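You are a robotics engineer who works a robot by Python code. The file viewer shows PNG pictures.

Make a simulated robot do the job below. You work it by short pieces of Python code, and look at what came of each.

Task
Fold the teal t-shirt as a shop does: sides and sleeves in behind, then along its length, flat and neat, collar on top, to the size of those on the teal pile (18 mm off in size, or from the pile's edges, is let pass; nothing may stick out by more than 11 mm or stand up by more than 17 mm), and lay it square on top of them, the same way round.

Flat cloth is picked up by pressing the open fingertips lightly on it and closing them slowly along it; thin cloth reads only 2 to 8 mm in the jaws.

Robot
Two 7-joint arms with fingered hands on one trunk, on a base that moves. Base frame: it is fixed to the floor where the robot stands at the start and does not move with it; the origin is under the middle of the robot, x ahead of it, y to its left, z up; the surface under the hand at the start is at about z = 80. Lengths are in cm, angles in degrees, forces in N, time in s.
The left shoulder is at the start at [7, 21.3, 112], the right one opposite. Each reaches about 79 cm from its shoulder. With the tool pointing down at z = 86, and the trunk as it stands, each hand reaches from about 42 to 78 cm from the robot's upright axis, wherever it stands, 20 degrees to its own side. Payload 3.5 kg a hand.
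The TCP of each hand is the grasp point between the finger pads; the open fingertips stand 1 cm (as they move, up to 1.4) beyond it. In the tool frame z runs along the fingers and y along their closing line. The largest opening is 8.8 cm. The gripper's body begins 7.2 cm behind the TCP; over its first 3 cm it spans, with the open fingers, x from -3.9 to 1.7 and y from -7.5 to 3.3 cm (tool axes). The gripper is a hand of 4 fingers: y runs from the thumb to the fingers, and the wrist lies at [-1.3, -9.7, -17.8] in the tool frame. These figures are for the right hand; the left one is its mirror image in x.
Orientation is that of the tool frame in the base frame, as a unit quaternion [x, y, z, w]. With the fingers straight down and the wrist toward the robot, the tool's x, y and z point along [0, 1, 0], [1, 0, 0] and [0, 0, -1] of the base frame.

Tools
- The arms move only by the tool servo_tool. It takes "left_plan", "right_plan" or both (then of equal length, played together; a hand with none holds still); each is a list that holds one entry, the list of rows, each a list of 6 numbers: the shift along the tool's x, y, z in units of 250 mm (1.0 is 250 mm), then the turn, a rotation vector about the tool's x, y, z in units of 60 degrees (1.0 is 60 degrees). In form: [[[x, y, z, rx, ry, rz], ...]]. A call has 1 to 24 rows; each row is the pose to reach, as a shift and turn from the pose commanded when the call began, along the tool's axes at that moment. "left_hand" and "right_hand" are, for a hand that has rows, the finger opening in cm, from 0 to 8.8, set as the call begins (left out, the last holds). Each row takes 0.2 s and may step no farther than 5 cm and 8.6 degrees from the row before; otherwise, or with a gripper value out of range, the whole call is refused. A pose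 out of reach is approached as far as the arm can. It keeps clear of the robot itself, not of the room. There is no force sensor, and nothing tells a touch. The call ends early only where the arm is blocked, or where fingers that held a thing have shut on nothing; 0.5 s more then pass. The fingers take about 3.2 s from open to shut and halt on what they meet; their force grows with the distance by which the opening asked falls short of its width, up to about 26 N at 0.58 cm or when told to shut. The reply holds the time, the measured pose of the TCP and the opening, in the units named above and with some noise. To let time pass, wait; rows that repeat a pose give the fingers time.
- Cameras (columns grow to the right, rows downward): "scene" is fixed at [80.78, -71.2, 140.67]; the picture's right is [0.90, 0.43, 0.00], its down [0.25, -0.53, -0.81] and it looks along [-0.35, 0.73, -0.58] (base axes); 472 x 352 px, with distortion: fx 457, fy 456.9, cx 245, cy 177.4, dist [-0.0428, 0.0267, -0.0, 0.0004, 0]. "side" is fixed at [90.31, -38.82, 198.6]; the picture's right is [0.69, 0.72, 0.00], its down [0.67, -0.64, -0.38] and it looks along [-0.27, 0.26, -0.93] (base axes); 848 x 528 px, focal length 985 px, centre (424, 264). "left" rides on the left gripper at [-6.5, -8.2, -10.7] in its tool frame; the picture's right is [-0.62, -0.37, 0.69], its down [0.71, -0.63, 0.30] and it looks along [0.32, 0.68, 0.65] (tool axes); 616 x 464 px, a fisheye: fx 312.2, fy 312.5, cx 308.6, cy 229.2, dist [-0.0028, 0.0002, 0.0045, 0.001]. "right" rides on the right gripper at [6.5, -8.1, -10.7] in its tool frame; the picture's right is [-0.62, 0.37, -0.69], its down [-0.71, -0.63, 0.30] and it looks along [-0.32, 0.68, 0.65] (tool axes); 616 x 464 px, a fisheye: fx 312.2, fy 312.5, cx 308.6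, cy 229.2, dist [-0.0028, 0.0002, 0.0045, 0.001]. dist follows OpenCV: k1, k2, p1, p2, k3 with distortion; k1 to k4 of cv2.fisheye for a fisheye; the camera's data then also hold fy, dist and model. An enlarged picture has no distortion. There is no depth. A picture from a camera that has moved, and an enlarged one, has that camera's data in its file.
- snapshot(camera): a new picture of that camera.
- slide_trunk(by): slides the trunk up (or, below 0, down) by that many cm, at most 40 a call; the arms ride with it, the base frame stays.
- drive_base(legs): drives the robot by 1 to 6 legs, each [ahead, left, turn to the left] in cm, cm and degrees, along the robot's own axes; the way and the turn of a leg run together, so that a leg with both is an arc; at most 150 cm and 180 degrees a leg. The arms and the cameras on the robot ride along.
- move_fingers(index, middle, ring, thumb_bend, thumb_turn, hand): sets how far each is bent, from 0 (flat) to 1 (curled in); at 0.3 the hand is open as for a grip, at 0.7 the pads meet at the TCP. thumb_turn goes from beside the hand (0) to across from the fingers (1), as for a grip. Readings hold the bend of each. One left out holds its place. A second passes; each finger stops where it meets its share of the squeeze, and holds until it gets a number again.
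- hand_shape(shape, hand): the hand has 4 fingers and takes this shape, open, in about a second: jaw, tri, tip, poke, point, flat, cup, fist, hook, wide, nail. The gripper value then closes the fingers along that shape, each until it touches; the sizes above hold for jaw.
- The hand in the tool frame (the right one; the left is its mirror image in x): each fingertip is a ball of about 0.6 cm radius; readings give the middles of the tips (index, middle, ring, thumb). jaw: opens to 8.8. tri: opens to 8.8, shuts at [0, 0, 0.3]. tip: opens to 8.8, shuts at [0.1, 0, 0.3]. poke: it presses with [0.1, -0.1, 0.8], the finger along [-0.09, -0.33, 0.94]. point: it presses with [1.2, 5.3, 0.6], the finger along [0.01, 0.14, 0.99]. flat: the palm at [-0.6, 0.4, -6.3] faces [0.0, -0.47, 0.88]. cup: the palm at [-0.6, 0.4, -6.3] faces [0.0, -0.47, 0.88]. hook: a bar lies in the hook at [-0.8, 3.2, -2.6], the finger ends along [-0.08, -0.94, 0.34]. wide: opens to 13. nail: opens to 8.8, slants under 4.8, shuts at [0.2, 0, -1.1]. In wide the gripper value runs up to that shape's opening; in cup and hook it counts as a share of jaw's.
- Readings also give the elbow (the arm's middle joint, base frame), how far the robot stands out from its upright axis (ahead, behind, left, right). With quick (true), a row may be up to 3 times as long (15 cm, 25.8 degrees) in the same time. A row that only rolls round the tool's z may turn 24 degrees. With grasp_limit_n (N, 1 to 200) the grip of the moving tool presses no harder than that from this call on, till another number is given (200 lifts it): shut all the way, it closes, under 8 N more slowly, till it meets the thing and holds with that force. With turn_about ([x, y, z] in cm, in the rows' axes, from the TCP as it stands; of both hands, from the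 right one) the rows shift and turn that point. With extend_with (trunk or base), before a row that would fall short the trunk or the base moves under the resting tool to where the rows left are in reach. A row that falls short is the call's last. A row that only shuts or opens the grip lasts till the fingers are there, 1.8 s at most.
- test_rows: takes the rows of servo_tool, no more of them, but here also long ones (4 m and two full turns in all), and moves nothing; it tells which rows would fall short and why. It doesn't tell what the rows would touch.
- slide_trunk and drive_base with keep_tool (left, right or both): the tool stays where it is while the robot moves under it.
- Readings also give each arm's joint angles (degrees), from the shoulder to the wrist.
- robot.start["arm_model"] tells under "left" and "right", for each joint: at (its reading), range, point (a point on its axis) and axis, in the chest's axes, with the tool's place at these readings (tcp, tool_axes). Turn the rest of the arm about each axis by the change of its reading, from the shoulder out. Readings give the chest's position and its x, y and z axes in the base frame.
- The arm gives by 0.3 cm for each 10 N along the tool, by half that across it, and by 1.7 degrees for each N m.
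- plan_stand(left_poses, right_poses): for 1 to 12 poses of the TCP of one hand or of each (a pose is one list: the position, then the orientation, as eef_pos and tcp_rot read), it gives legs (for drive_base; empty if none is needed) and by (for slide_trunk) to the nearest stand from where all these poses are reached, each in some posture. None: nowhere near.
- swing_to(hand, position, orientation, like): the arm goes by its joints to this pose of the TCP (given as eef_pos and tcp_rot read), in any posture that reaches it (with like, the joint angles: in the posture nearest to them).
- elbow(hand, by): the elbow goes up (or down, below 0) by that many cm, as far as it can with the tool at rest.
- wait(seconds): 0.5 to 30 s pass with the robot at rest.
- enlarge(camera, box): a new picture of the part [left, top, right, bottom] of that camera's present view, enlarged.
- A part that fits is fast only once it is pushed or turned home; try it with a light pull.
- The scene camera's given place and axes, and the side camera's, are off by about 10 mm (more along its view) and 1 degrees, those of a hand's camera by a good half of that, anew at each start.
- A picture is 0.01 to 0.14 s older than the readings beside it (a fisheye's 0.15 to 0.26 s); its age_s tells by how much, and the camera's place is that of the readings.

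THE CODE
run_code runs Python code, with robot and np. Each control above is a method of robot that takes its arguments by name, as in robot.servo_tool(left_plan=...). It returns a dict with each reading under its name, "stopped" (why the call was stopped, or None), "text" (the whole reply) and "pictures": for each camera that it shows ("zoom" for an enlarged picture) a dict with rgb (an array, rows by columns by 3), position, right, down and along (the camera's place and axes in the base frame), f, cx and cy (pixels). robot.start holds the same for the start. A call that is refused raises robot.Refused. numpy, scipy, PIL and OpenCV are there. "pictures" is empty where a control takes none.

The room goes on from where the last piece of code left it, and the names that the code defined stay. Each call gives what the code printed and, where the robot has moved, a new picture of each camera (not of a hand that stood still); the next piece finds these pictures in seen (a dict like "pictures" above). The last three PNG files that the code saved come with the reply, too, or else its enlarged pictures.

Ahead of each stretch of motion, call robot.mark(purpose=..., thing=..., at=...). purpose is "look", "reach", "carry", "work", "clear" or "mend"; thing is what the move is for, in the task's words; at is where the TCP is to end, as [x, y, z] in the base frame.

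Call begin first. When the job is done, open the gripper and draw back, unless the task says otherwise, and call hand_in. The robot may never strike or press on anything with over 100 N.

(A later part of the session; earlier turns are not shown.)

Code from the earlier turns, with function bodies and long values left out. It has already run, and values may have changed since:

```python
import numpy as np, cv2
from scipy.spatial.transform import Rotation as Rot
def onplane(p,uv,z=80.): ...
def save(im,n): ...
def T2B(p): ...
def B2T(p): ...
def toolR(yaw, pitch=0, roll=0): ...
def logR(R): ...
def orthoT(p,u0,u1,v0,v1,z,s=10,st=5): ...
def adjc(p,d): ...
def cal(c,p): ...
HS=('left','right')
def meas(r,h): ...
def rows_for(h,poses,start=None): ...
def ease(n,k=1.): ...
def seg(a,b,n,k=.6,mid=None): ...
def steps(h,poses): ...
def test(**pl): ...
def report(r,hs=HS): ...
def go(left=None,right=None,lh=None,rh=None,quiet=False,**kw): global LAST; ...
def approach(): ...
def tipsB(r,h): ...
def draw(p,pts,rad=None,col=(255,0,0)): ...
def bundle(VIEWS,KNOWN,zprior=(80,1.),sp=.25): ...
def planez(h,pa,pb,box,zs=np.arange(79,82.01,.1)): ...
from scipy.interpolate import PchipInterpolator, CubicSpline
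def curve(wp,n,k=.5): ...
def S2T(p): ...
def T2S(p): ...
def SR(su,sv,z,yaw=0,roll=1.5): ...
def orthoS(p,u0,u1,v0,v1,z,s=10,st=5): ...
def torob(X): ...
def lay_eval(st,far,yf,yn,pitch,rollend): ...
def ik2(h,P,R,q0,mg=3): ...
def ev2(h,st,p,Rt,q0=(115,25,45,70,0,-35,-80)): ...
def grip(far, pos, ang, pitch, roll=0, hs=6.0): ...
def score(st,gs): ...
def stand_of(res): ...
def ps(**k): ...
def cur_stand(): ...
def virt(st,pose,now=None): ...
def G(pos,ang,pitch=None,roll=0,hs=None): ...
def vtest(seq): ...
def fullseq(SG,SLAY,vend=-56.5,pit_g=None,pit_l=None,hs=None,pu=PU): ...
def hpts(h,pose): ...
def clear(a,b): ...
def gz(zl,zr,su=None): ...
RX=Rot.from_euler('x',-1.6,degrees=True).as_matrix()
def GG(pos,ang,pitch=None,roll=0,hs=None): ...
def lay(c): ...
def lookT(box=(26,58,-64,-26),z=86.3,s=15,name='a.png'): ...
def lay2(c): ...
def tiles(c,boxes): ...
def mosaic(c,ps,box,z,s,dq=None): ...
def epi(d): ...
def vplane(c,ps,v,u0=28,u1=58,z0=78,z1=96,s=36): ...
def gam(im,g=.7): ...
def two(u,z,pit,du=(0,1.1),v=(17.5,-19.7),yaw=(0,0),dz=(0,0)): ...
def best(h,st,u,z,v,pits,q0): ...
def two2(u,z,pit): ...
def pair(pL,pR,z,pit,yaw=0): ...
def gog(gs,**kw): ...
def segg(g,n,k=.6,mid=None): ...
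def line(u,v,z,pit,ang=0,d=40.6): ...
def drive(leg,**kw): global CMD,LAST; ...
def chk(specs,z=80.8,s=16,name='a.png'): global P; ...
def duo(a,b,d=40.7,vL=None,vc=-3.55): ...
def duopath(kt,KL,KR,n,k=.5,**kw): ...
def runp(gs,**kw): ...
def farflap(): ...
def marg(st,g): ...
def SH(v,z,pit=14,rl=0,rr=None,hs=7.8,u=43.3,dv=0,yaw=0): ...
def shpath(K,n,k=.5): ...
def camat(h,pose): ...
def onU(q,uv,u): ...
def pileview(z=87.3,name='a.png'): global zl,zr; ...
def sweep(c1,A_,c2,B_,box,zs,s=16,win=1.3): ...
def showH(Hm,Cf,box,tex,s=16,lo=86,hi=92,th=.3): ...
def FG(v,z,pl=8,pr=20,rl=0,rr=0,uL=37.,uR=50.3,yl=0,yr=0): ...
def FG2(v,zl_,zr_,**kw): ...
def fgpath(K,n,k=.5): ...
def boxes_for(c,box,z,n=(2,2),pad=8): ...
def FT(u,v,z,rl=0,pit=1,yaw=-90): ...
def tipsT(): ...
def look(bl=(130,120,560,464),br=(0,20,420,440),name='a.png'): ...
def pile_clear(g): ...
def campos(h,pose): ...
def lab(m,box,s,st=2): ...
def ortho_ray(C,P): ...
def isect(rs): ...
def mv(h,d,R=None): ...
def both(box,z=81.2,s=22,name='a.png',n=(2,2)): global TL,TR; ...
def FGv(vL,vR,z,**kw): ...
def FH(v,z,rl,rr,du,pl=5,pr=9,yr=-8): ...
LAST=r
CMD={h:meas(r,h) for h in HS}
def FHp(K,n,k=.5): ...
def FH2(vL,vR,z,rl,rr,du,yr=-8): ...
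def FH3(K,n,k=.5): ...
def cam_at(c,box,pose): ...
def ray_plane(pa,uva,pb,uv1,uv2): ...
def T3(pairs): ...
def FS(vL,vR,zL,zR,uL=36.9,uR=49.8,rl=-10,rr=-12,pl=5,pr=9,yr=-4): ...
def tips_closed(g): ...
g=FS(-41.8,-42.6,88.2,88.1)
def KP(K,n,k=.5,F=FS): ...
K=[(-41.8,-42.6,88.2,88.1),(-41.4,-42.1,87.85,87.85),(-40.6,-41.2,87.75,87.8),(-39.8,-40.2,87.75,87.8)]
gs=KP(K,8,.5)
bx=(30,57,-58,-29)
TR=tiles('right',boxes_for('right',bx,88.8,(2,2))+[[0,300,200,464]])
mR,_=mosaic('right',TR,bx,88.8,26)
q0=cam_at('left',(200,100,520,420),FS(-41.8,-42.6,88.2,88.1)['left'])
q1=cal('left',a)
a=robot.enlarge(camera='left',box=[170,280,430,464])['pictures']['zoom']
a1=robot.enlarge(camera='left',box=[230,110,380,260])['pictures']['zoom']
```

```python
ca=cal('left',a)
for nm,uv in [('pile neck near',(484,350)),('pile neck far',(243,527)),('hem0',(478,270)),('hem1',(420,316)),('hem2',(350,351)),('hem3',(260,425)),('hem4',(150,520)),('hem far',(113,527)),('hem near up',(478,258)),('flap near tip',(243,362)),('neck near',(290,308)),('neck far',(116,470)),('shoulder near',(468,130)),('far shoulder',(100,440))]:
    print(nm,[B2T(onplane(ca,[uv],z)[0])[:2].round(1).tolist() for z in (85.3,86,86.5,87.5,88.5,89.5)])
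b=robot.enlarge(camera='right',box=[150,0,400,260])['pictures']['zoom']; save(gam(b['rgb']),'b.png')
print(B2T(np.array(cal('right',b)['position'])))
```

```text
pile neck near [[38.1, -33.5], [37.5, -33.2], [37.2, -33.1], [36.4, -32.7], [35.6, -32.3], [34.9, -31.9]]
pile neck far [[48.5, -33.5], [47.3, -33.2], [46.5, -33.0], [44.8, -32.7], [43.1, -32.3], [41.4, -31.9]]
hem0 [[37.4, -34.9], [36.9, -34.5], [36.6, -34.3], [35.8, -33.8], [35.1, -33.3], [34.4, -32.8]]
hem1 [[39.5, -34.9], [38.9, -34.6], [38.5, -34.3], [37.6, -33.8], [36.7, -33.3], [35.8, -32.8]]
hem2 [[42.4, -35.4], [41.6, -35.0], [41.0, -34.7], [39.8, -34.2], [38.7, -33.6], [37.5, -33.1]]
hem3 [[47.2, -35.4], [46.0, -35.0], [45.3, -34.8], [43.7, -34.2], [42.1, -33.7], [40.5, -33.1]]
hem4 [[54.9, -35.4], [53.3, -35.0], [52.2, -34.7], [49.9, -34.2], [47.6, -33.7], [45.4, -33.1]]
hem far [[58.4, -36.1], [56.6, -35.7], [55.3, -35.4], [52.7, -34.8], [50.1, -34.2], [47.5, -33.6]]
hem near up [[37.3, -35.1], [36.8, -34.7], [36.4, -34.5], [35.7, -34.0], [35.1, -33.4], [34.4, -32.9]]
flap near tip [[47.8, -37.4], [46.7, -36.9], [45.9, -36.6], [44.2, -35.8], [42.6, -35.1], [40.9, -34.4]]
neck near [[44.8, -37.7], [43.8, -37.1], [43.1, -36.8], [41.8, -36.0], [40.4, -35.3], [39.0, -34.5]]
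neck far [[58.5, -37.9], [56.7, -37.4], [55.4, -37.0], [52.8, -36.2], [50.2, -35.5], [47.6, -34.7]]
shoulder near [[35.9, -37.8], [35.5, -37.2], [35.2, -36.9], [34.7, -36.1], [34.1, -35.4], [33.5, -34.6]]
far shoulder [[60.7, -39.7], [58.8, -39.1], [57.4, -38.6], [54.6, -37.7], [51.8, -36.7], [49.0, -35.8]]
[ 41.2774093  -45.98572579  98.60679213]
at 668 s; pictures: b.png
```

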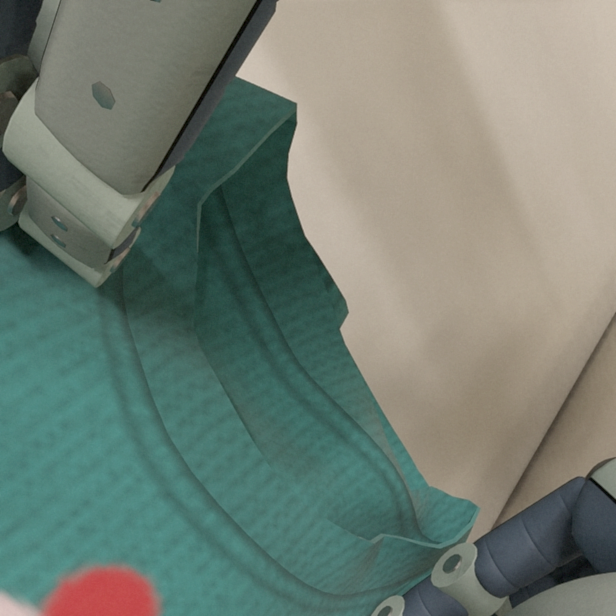

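```python
K=[(-39.8,-40.2,87.75,87.8),(-38.9,-39.0,87.8,87.85),(-37.9,-37.8,87.85,87.9)]
gs=KP(K,8,.5)
robot.mark(purpose='work',thing='top layer of the teal t-shirt, smoothed toward the collar end',at=[float(x) for x in T2B(gs[-1]['left'][0])])
r=runp(gs)
a=robot.enlarge(camera='left',box=[170,270,430,464])['pictures']['zoom']
a1=robot.enlarge(camera='left',box=[230,100,380,250])['pictures']['zoom']
save(np.hstack([gam(a['rgb']),gam(a1['rgb'])]),'a.png')
bx=(30,57,-58,-29)
TR=tiles('right',boxes_for('right',bx,88.8,(2,2))+[[0,300,200,464]]); mR,_=mosaic('right',TR,bx,88.8,26)
save(lab(mR,bx,26),'b.png')
```

```text
[0.3 0. ] [0.4 0. ]
t 670.6 chest z 117.23
left p [ 36.95 -37.92  88.03] err [ 0.05 -0.02  0.18] rot err [ 0.1  0.1 -0. ] gap 0.0 bend [0.71, 0.71, 0.72, 0.7, 1.0] 
   tips [[-0.47, -0.03, 0.22], [0.98, -0.03, 0.44], [2.29, -0.25, 0.09], [0.31, 0.0, 0.07]] q [105.5, 17.5, 43.3, 97.6, -2.0, -4.0, -87.4]
right p [ 49.7  -38.05  88.12] err [-0.1  -0.25  0.22] rot err [-0.4 -0.1  0.1] gap 0.0 bend [0.73, 0.71, 0.72, 0.7, 1.0] 
   tips [[0.48, -0.22, 0.08], [-1.12, 0.02, 0.38], [-2.35, -0.19, 0.02], [-0.19, 0.12, 0.06]] q [104.2, -3.1, 20.6, 52.7, -10.6, -42.9, -86.1]
at 671 s; pictures: scene, right, left, side, a.png, b.png
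```

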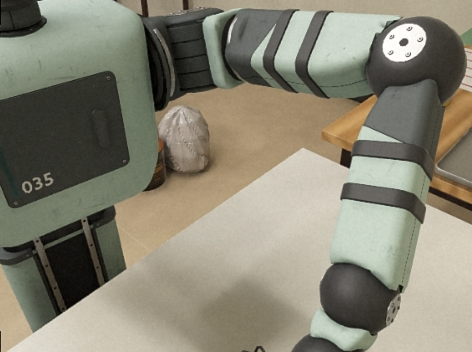

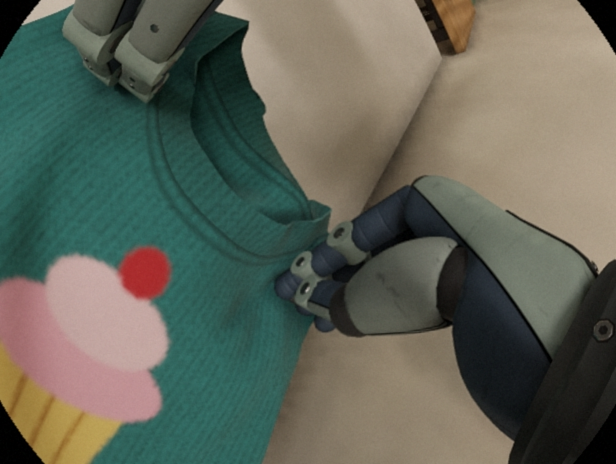

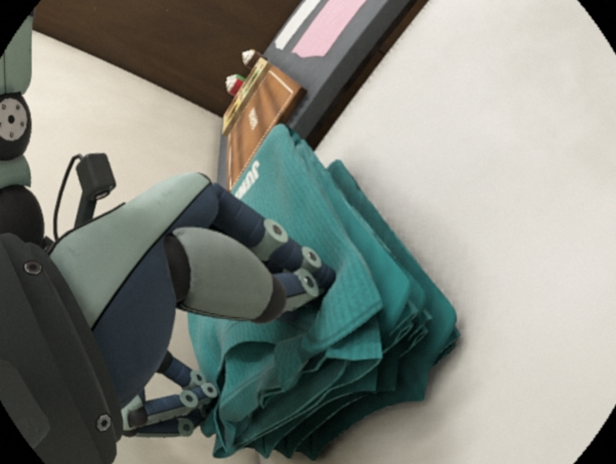

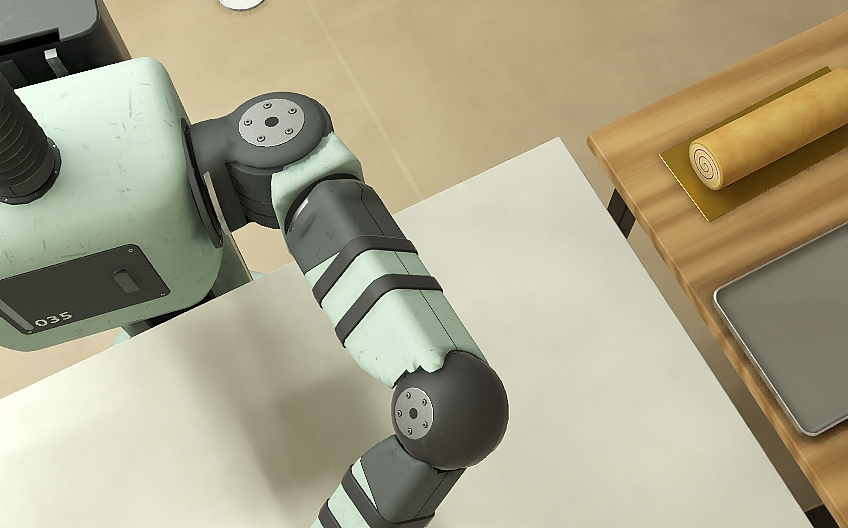

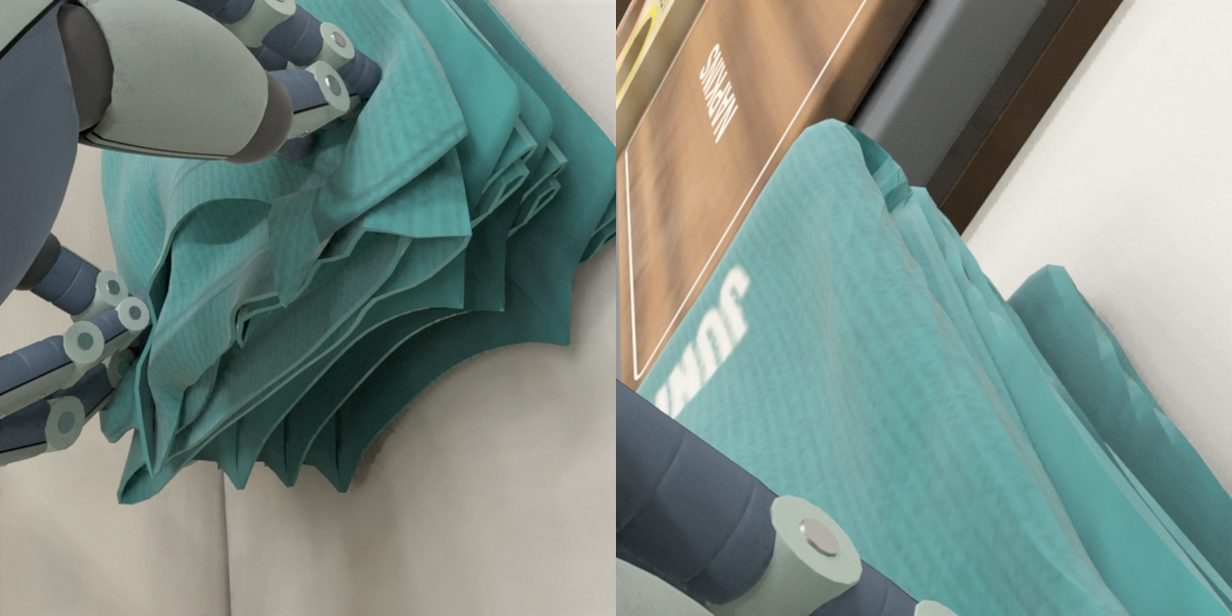

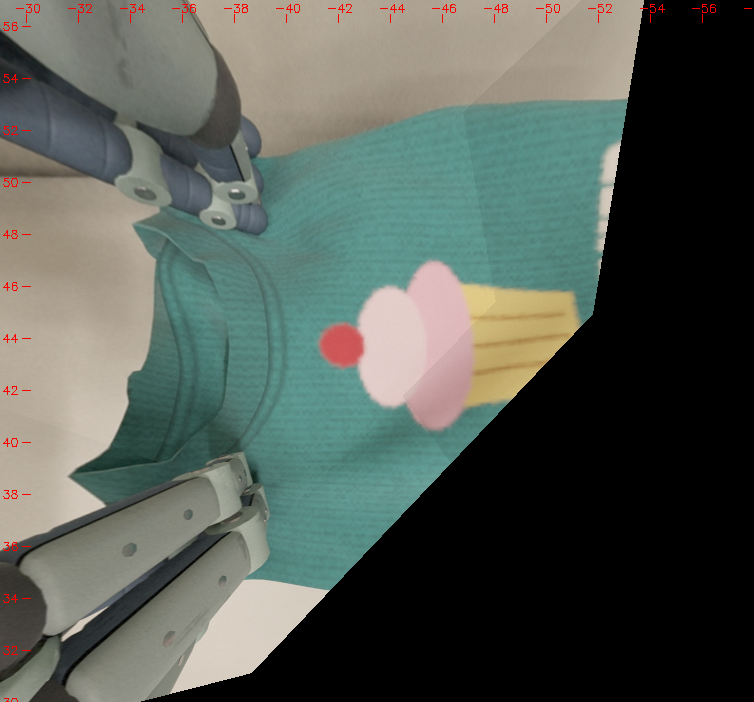

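```python
ca=cal('left',a); ca1=cal('left',a1)
for nm,p,uv in [('pile neck near',ca,(463,307)),('pile neck far',ca,(240,488)),('hem0',ca,(470,240)),('hem1',ca,(410,283)),('hem2',ca,(345,330)),('hem3',ca,(260,400)),('hem4',ca,(160,490)),('hem far',ca,(120,500)),('flap near tip',ca,(240,347)),('neck near',ca,(284,305)),('neck far',ca,(153,476)),('shoulder near',ca,(467,133)),('far shoulder',ca,(113,441)),('fold top',ca1,(216,120)),('fold low',ca1,(308,187)),('J',ca1,(128,320))]:
    print(nm,[B2T(onplane(p,[uv],z)[0])[:2].round(1).tolist() for z in (85.3,86,86.5,87.5,88.5,89.5)])
```

```text
pile neck near [[38.1, -32.6], [37.5, -32.3], [37.1, -32.1], [36.4, -31.6], [35.6, -31.1], [34.9, -30.7]]
pile neck far [[48.5, -32.6], [47.3, -32.3], [46.5, -32.0], [44.8, -31.6], [43.1, -31.1], [41.4, -30.6]]
hem0 [[37.1, -33.7], [36.6, -33.3], [36.3, -33.0], [35.6, -32.5], [34.9, -31.9], [34.3, -31.4]]
hem1 [[39.4, -33.9], [38.8, -33.5], [38.3, -33.2], [37.4, -32.6], [36.6, -32.0], [35.7, -31.5]]
hem2 [[42.3, -34.1], [41.5, -33.7], [40.9, -33.4], [39.8, -32.8], [38.6, -32.2], [37.5, -31.6]]
hem3 [[47.0, -34.3], [45.9, -33.8], [45.1, -33.5], [43.5, -32.9], [42.0, -32.3], [40.4, -31.7]]
hem4 [[54.2, -34.2], [52.6, -33.8], [51.5, -33.5], [49.3, -32.9], [47.1, -32.3], [44.9, -31.7]]
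hem far [[57.9, -35.1], [56.1, -34.6], [54.8, -34.2], [52.3, -33.6], [49.8, -32.9], [47.2, -32.2]]
flap near tip [[47.9, -36.2], [46.7, -35.7], [45.9, -35.3], [44.3, -34.5], [42.6, -33.7], [41.0, -32.9]]
neck near [[45.0, -36.2], [44.0, -35.6], [43.3, -35.2], [41.9, -34.5], [40.5, -33.7], [39.2, -32.9]]
neck far [[54.8, -34.9], [53.2, -34.4], [52.1, -34.1], [49.8, -33.4], [47.6, -32.7], [45.3, -32.1]]
shoulder near [[35.8, -36.0], [35.4, -35.4], [35.1, -35.1], [34.6, -34.3], [34.0, -33.5], [33.5, -32.8]]
far shoulder [[59.2, -37.5], [57.3, -36.8], [56.0, -36.4], [53.3, -35.5], [50.7, -34.6], [48.0, -33.7]]
fold top [[36.4, -67.7], [35.9, -65.1], [35.6, -63.3], [35.0, -59.7], [34.4, -56.1], [33.8, -52.5]]
fold low [[34.8, -57.0], [34.4, -55.1], [34.2, -53.8], [33.7, -51.2], [33.3, -48.5], [32.8, -45.9]]
J [[42.9, -64.3], [42.1, -62.0], [41.5, -60.3], [40.3, -57.0], [39.1, -53.7], [37.9, -50.4]]
at 671 s; pictures: none, as the robot has not moved
```

```python
g0={h:CMD[h] for h in HS}
g1=FS(-37.9,-37.9,91.5,91.5)
g2={'left':(np.array([38.,-29.,95.]),toolR(-90,5,-14)@RX),'right':(np.array([52.,-48.,100.]),toolR(90,14,-10)@RX)}
def blend(keys,n,k=.5):
    from scipy.spatial.transform import Slerp
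    out=[{} for _ in range(n)]
    P={h:np.array([g[h][0] for g in keys]) for h in HS}
    d=np.maximum(*[np.linalg.norm(np.diff(P[h],axis=0),axis=1) for h in HS])+1e-3; s=np.r_[0,np.cumsum(d)]; s/=s[-1]
    ts=np.minimum(ease(n,k),1)
    for h in HS:
        f=PchipInterpolator(s,P[h]); sl=Slerp(s,Rot.from_matrix([g[h][1] for g in keys]))
        for i,t in enumerate(ts): out[i][h]=(f(t),sl(t).as_matrix())
    return out
gs=blend([g0,g1,g2],12,.6)
print([round(clear(g['left'],g['right']),1) for g in gs], [pile_clear(g) for g in gs[3::4]])
```

```text
[3.4, 3.3, 3.4, 3.9, 5.2, 6.3, 6.9, 7.6, 8.6, 10.3, 12.0, 13.5] [[(4.2, 11, 'wall', 15.7), (4.6, 10, 'wall', 4.2)], [(7.1, 11, 'wall', 15.2), (9.9, 10, 'wall', 3.5)], [(8.9, 10, 'wall', 14.6), (12.3, 10, 'wall', 2.4)]]
at 671 s; pictures: none, as the robot has not moved
```

```python
robot.mark(purpose='clear',thing='folded teal t-shirt on the teal pile',at=[float(x) for x in T2B(gs[-1]['right'][0])])
r=runp(gs)
box=(31,57,-62,-29)
TA=tiles('right',boxes_for('right',box,88.5,(3,3))); mR,_=mosaic('right',TA,box,88.5,28)
save(lab(mR,box,28),'b.png')
a=robot.enlarge(camera='left',box=[270,190,480,410])['pictures']['zoom']
a1=robot.enlarge(camera='left',box=[255,125,405,275])['pictures']['zoom']
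save(np.hstack([gam(a['rgb']),gam(a1['rgb'])]),'a.png')
```

```text
[1.5 0.6] [2.  0.9]
t 674.2 chest z 117.24
left p [ 38.05 -28.97  95.13] err [0.05 0.03 0.13] rot err [0.4 0.  0.2] gap 0.0 bend [0.7, 0.71, 0.71, 0.71, 1.0] 
   tips [[-0.63, 0.32, 0.39], [0.93, 0.19, 0.31], [2.3, 0.11, 0.04], [0.18, -0.3, 0.03]] q [119.0, 35.1, 37.4, 109.0, -3.5, -13.1, -91.4]
right p [ 51.89 -48.06 100.16] err [-0.11 -0.06  0.16] rot err [ 0.1  0.2 -0.3] gap 0.0 bend [0.71, 0.71, 0.71, 0.73, 1.0] 
   tips [[0.76, 0.03, 0.32], [-1.12, 0.21, 0.39], [-2.29, 0.21, 0.04], [-0.09, -0.06, 0.01]] q [112.6, 8.9, 23.8, 46.8, -10.8, -60.9, -96.1]
at 674 s; pictures: scene, right, left, side, b.png, a.png
```

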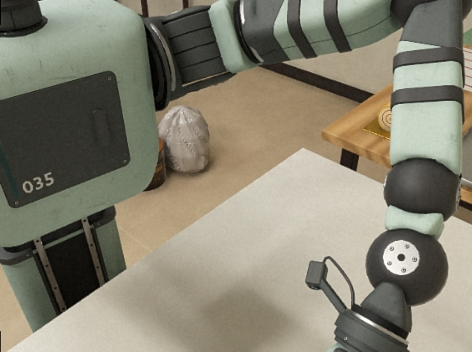

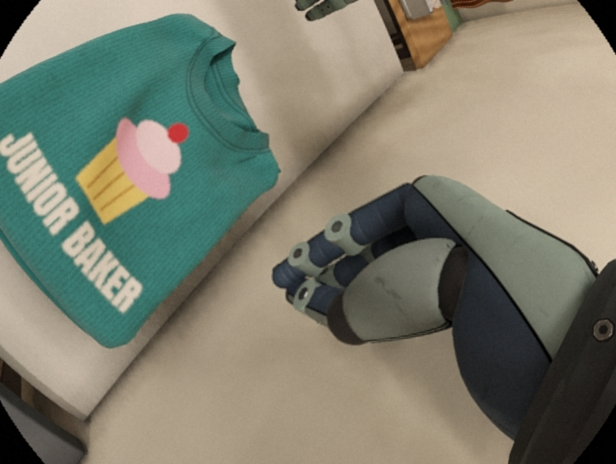

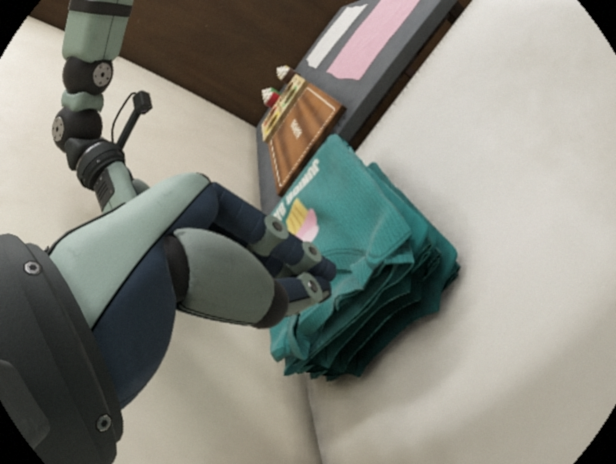

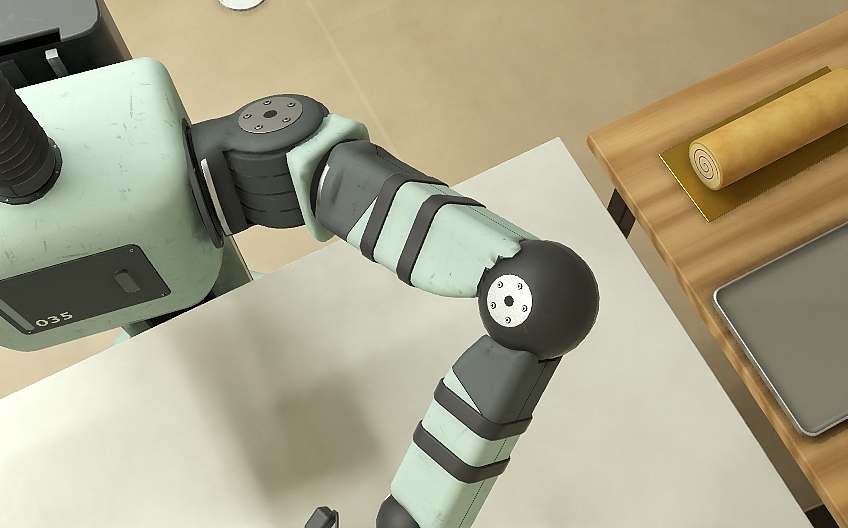

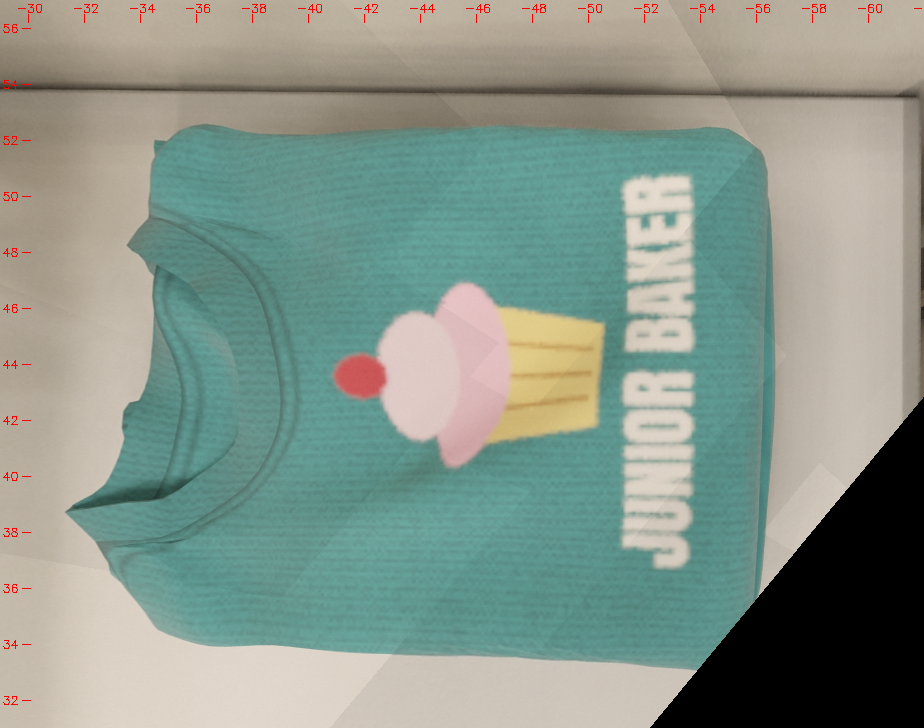

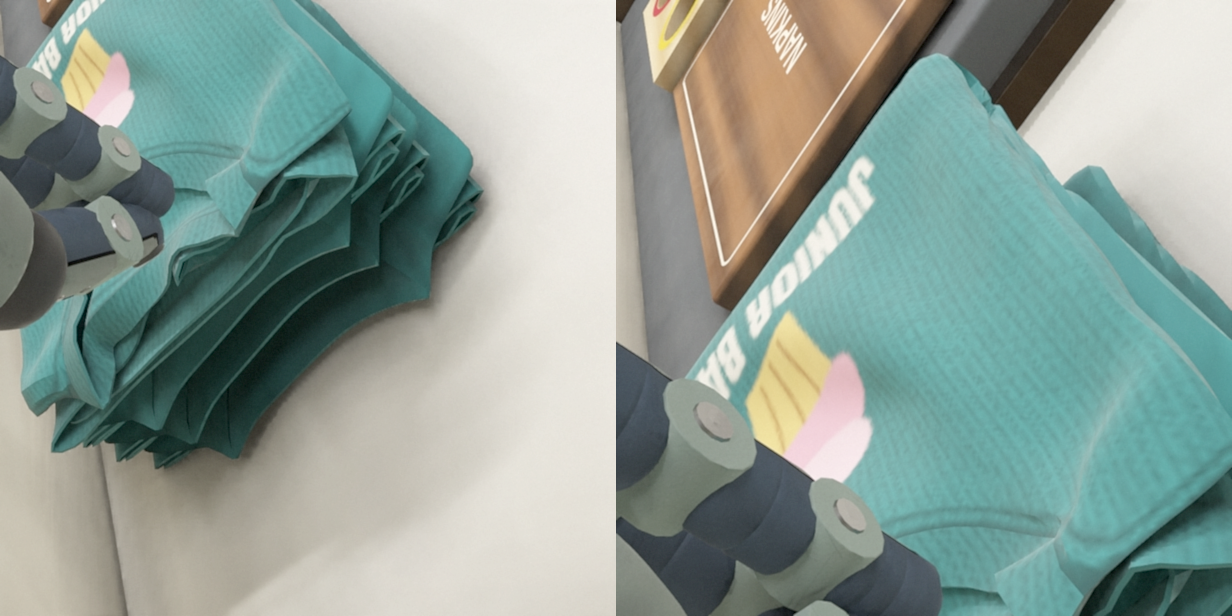

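```python
p2=(CMD['right'][0]+np.array([-2.0,3.5,0]),CMD['right'][1])
robot.mark(purpose='look',thing='folded teal t-shirt, to measure it on the pile',at=[float(x) for x in T2B(p2[0])])
r=go(right=seg(CMD['right'],p2,5,.5))
TB=tiles('right',boxes_for('right',box,88.5,(3,3)))
zs=np.arange(84,92.6,.15)
sc=sweep('right',TA,'right',TB,box,zs,s=20)
Hm=zs[sc.argmax(0)]; Cf=sc.max(0)
tex,_=mosaic('right',TA,box,Hm if False else 88.5,20)
save(showH(Hm,Cf,box,tex,s=20,lo=85,hi=92),'a.png')
mR,_=mosaic('right',TB,box,88.5,28); save(lab(mR,box,28),'b.png')
print(B2T(np.array(cal('right',TA[0])['position'])),B2T(np.array(cal('right',TB[0])['position'])))
```

```text
t 675.7 chest z 117.24
right p [ 49.89 -44.56 100.16] err [-0.11 -0.06  0.16] rot err [-0.1  0.1 -0.1] gap 0.0 bend [0.71, 0.71, 0.71, 0.73, 1.0] 
   tips [[0.68, 0.1, 0.33], [-0.95, 0.28, 0.41], [-2.29, 0.21, 0.04], [-0.21, -0.07, 0.05]] q [118.8, 7.8, 23.0, 59.7, -10.4, -52.7, -94.1]
[ 43.23458701 -54.49357167 109.92215303] [ 41.23419767 -50.9571168  109.95144132]
at 676 s; pictures: scene, right, side, a.png, b.png
```

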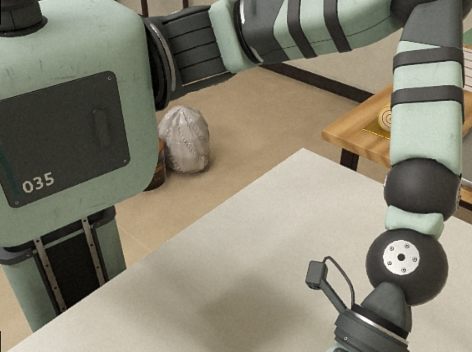

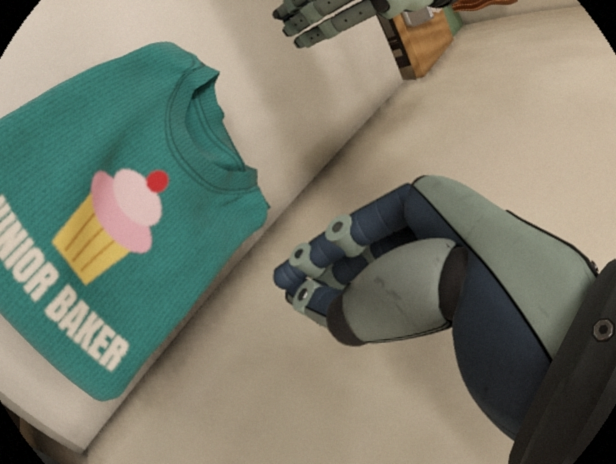

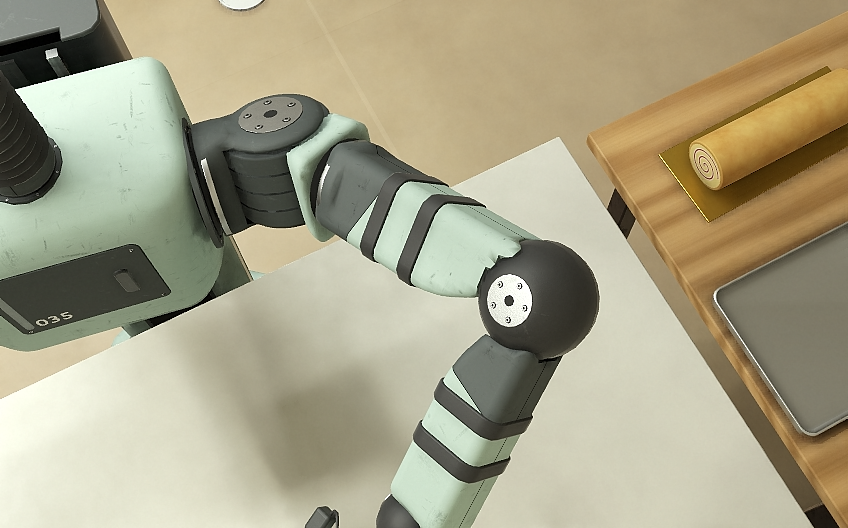

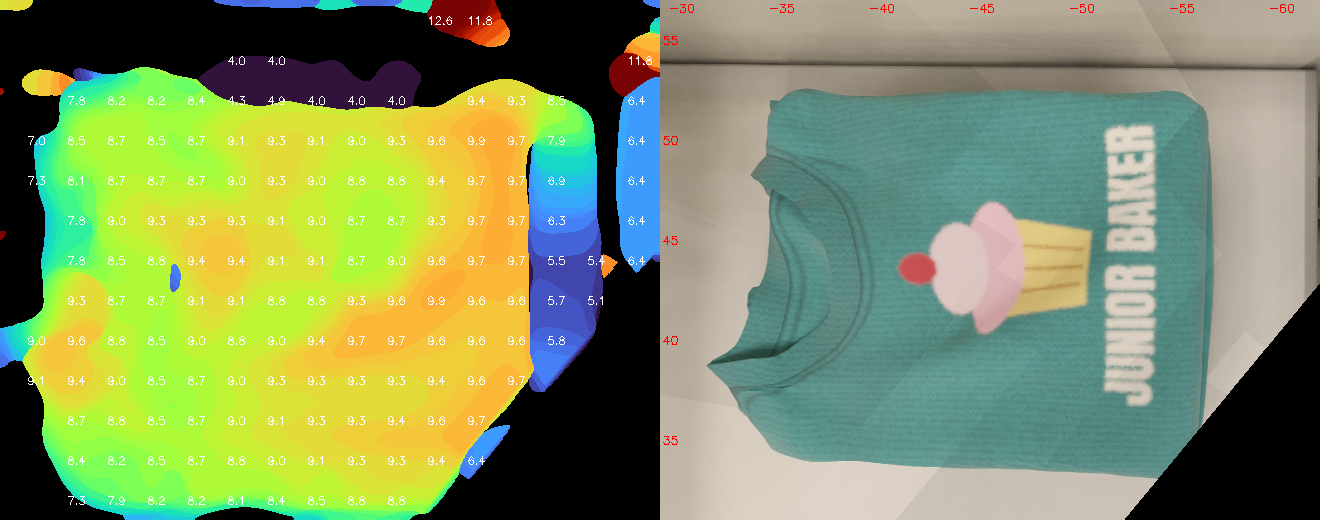

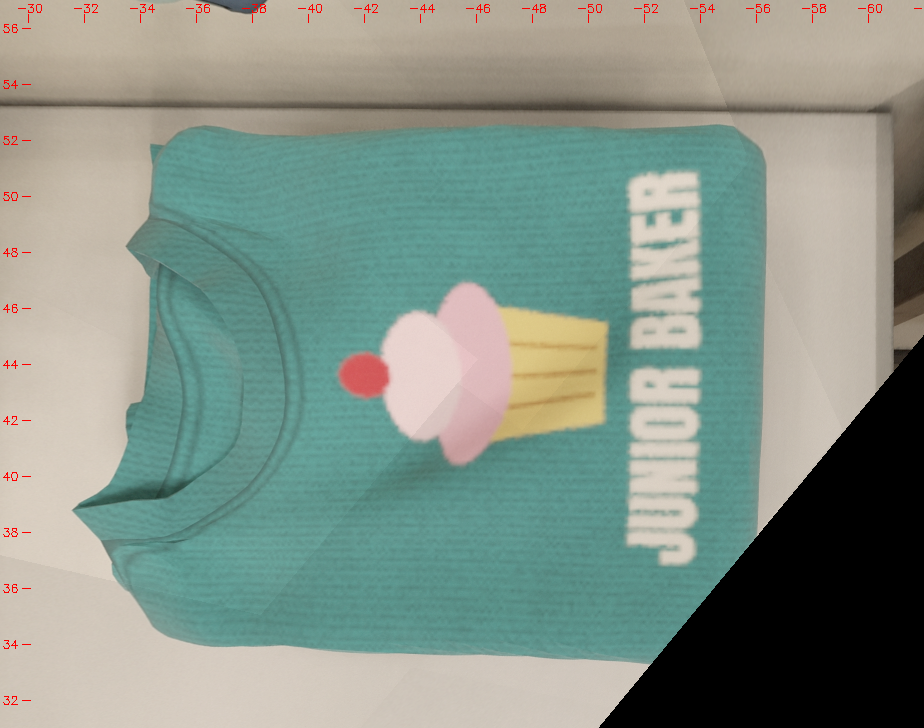

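```python
g0={h:CMD[h] for h in HS}
g2={'left':(np.array([37.,-14.,96.]),toolR(-90,5,-6)@RX),'right':(np.array([50.5,-28.,98.]),toolR(90,14,-10)@RX)}
gs=blend([g0,g2],11,.6)
print([round(clear(g['left'],g['right']),1) for g in gs], pile_clear(gs[-1]))
robot.mark(purpose='clear',thing='folded teal t-shirt on the teal pile',at=[float(x) for x in T2B(gs[-1]['right'][0])])
r=runp(gs)
bx=(31,56,-43,-28)
TC=tiles('right',boxes_for('right',bx,88,(3,2))); mR,_=mosaic('right',TC,bx,88,40)
save(lab(mR,bx,40),'b.png')
a=robot.enlarge(camera='left',box=[250,130,450,330])['pictures']['zoom']
save(gam(a['rgb']),'a.png')
print(B2T(np.array(cal('right',TC[0])['position'])),B2T(np.array(cal('left',a)['position'])))
```

```text
[9.6, 9.5, 9.4, 9.3, 9.3, 9.2, 9.2, 9.1, 9.1, 9.1, 9.1] [(18.1, 10, 'wall', 15.6), (11.6, 11, 'wall', 3.9)]
[1.8 1. ] [2. 0.]
t 679.1 chest z 117.18
left p [ 36.98 -13.94  96.15] err [-0.02  0.06  0.15] rot err [-0.   0.2 -0. ] gap 0.0 bend [0.7, 0.71, 0.71, 0.72, 1.0] 
   tips [[-0.66, 0.07, 0.3], [1.04, 0.25, 0.29], [2.3, 0.11, 0.04], [0.17, -0.28, 0.11]] q [138.4, 52.3, 20.7, 115.2, 8.2, -26.6, -104.5]
right p [ 50.44 -28.13  98.11] err [-0.06 -0.13  0.11] rot err [-0.  -0.1 -0.2] gap 0.0 bend [0.71, 0.71, 0.71, 0.73, 1.0] 
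   tips [[0.51, 0.05, 0.28], [-0.95, 0.28, 0.41], [-2.29, 0.21, 0.04], [-0.36, -0.16, -0.06]] q [113.8, -10.3, 29.6, 52.0, -5.6, -46.6, -83.0]
[ 41.72415969 -34.55824883 107.86291747] [ 29.55848154  -4.02953498 105.28782557]
at 679 s; pictures: scene, right, left, side, b.png, a.png
```

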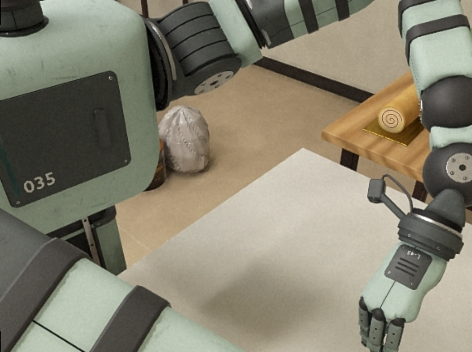

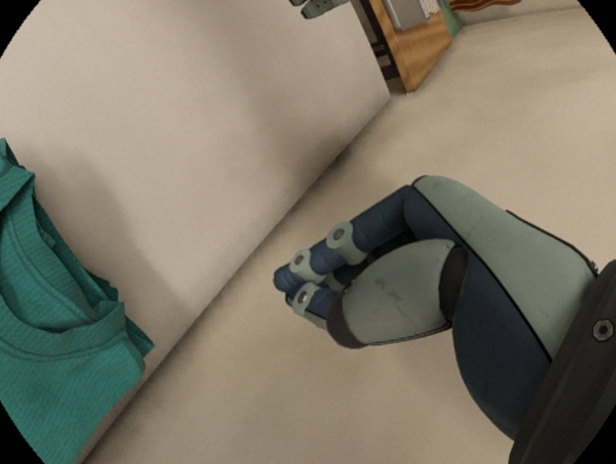

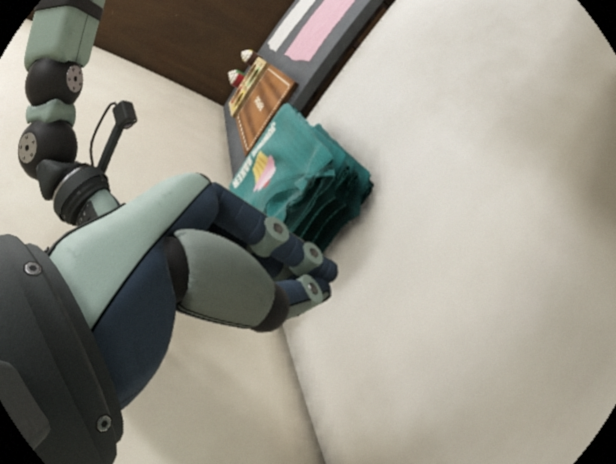

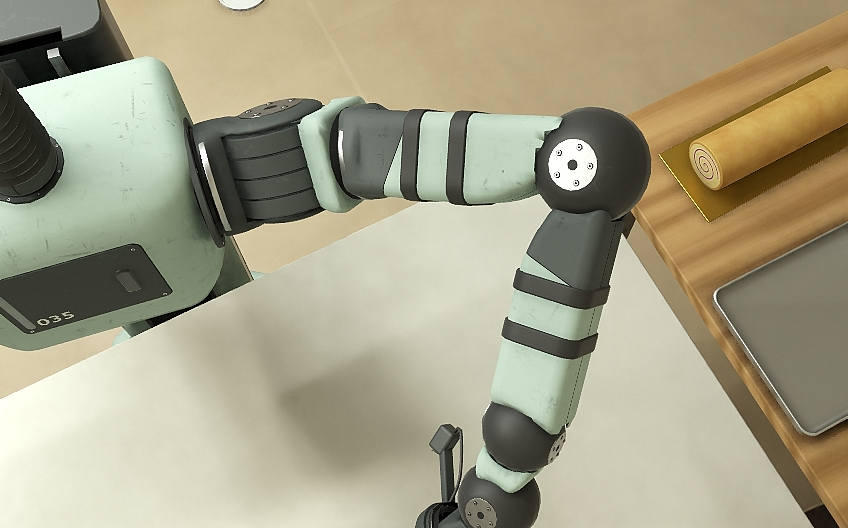

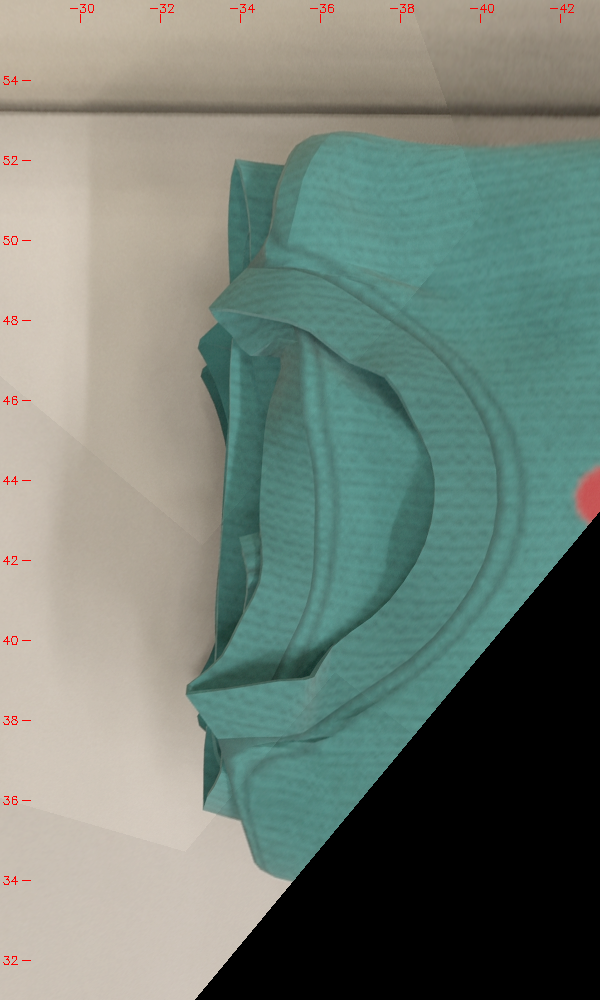

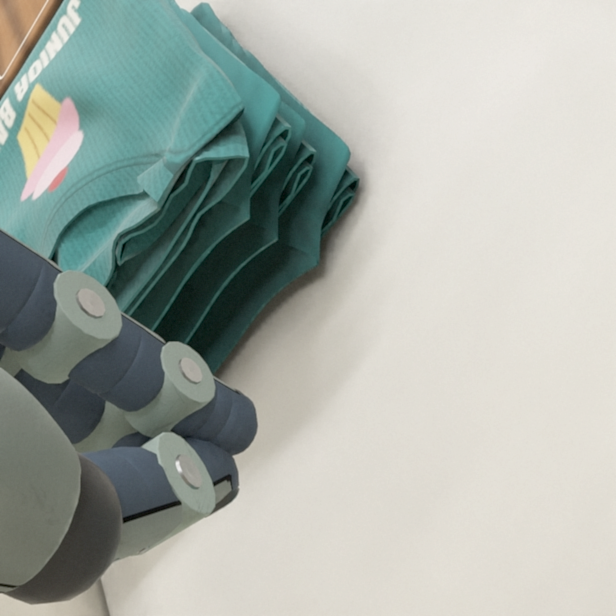

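```python
CA,CB,CC=[B2T(np.array(cal('right',T_[0])['position'])) for T_ in (TA,TB,TC)]
print('hem far corner',isect([(CA,(52.0,-34.5,88.5)),(CB,(51.85,-34.35,88.5)),(CC,(52.03,-33.85,88))]))
print('far neck',isect([(CA,(48.25,-33.5,88.5)),(CB,(48.2,-33.45,88.5)),(CC,(48.3,-33.25,88))]))
print('near neck',isect([(CA,(38.75,-31.3,88.5)),(CB,(38.8,-31.55,88.5)),(CC,(38.7,-32.65,88))]))
b=robot.enlarge(camera='right',box=[80,280,190,390])['pictures']['zoom']; save(gam(b['rgb']),'b.png')
print(robot.start.keys())
print(LAST['text'][:1800])
```

```text
hem far corner (array([ 52.22, -33.83,  87.78]), [0.08, 0.03, 0.06])
far neck (array([ 48.27, -33.26,  88.25]), [0.04, 0.01, 0.05])
near neck (array([ 39.  , -32.83,  89.91]), [0.05, 0.04, 0.01])
dict_keys(['stopped', 'text', 't', 'left_eef_pos', 'left_tcp_rot', 'left_finger_gap', 'left_shape', 'left_bend', 'left_fingertips', 'left_joint angles', 'left_elbow', 'right_eef_pos', 'right_tcp_rot', 'right_finger_gap', 'right_shape', 'right_bend', 'right_fingertips', 'right_joint angles', 'right_elbow', 'trunk travel left (down, up)', 'robot x, y, heading', 'stands out', 'chest position', 'chest axes', 'pictures', 'arm_model'])
t: 679.1
left_eef_pos: [82.08, -37.9, 96.15]
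left_tcp_rot: [0.987, -0.142, 0.032, 0.072]
left_finger_gap: 0.0
left_shape: jaw
left_bend: [0.7, 0.71, 0.71, 0.72, 1.0]
left_fingertips: [[-0.66, 0.07, 0.3], [1.04, 0.25, 0.29], [2.3, 0.11, 0.04], [0.17, -0.28, 0.11]]
left_joint angles: [138.4, 52.3, 20.7, 115.2, 8.2, -26.6, -104.5]
left_elbow: [72.61, -5.41, 129.49]
right_eef_pos: [90.94, -55.33, 98.11]
right_tcp_rot: [0.132, 0.981, -0.09, 0.11]
right_finger_gap: 0.0
right_shape: jaw
right_bend: [0.71, 0.71, 0.71, 0.73, 1.0]
right_fingertips: [[0.51, 0.05, 0.28], [-0.95, 0.28, 0.41], [-2.29, 0.21, 0.04], [-0.36, -0.16, -0.06]]
right_joint angles: [113.8, -10.3, 29.6, 52.0, -5.6, -46.6, -83.0]
right_elbow: [57.72, -63.5, 126.5]
left joints allow a turn about the tool's z of: [120.0, -300.0]
right joints allow a turn about the tool's z of: [100.0, -20.0]
trunk travel left (down, up): [-73.6, 10.4]
robot x, y, heading: [33.4, -34.84, -26.7]
stands out: [64.0, 26.0, 52.0, 27.0]
chest position: [34.05, -35.02, 117.18]
chest axes: [[0.893, -0.45, -0.0036], [0.45, 0.893, -0.0015], [0.0039, -0.0003, 1.0]]
at 679 s; pictures: b.png
```

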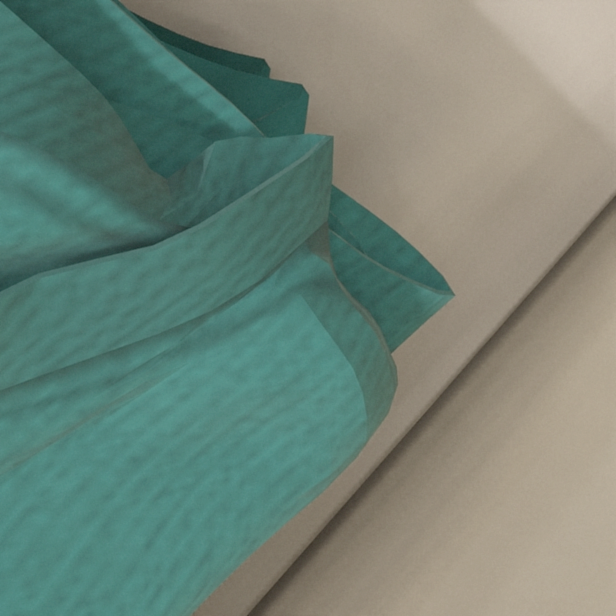

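```python
RN=toolR(86,6,-28)@RX
tipM=np.array([-0.25,3.6,0.3])   # midway between index and middle tips at 6 cm opening
def NP(u,v,z): return (np.array([u,v,z])-RN@tipM,RN)
pN=NP(51.7,-32.2,87.3)
T6=np.array([[0.55,3.6,0.3],[-0.95,3.6,0.3],[-2.3,3.6,0],[0,-3.7,0.3]])
print(pN[0].round(1),(pN[0]+T6@RN.T).round(1))
keys=[{'left':CMD['left'],'right':CMD['right']},{'left':CMD['left'],'right':NP(51.5,-29.6,90.5)},{'left':CMD['left'],'right':pN}]
gs=blend(keys,11,.6)
print([round(clear(g['left'],g['right']),1) for g in gs],[pile_clear(g)[1] for g in gs[-4:]])
pl=[g['right'] for g in gs]; print(np.round(steps('right',pl),1))
t=robot.test_rows(right_plan=[rows_for('right',pl+[NP(51.5,-34.8,87.3)])]); print(t['text'][:400])
```

```text
[ 51.2 -35.3  89.1] [[ 50.9 -32.2  87.2]
 [ 52.4 -32.2  87.4]
 [ 53.7 -32.1  87.8]
 [ 51.  -38.7  90.5]]
[9.4, 9.7, 10.3, 10.9, 11.4, 12.0, 12.8, 13.5, 14.0, 14.5, 14.8] [(3.5, 10, 'wall', 2.2), (2.4, 10, 'wall', 2.2), (1.6, 10, 'wall', 2.1), (1.1, 10, 'wall', 2.1)]
[1.4 3.7]
every row is in reach
right fingertips at the last pose, as now bent (base frame): [[88.0, -64.9, 88.9], [89.6, -65.1, 88.9], [90.8, -65.4, 89.4], [88.8, -65.1, 89.3]]
at 679 s; pictures: scene, side
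```

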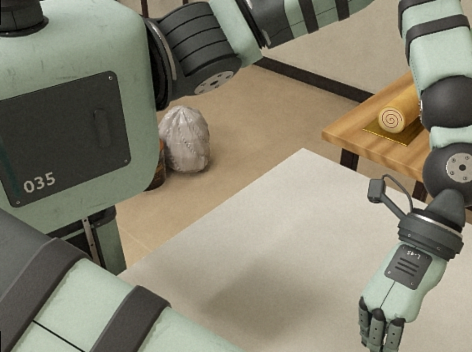

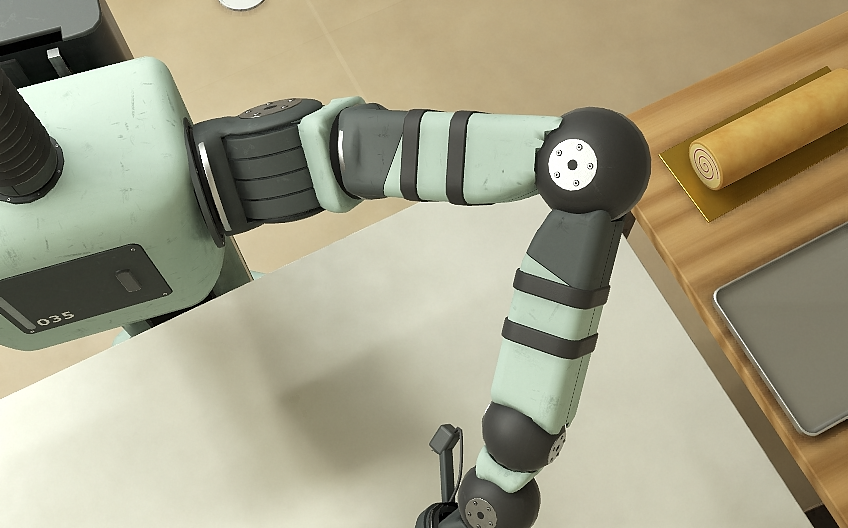

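```python
pl=[g['right'] for g in blend(keys,14,.7)]
robot.mark(purpose='reach',thing="far hem corner of the teal t-shirt, to tuck it in",at=[float(x) for x in T2B(pN[0])])
r=go(right=pl,rh=6)
print(B2T(tipsB(r,'right')).round(1))
b=robot.enlarge(camera='right',box=[190,170,390,370])['pictures']['zoom']; 
a=robot.enlarge(camera='left',box=[190,150,350,310])['pictures']['zoom']
save(np.hstack([gam(a['rgb']),gam(b['rgb'])]),'a.png')
```

```text
t 682.9 chest z 117.18
right p [ 51.13 -35.34  89.18] err [-0.06 -0.05  0.07] rot err [-0.1 -0.   0.2] gap 6.09 bend [0.43, 0.42, 0.43, 0.42, 0.99] 
   tips [[0.62, 3.57, 0.3], [-1.0, 3.66, 0.27], [-2.27, 3.62, 0.08], [-0.05, -3.65, 0.28]] q [98.9, -18.1, 13.5, 32.4, 2.0, -57.2, -83.1]
[[ 50.8 -32.3  87.3]
 [ 52.4 -32.2  87.5]
 [ 53.6 -32.1  87.8]
 [ 51.  -38.7  90.5]]
at 683 s; pictures: scene, right, side, a.png
```

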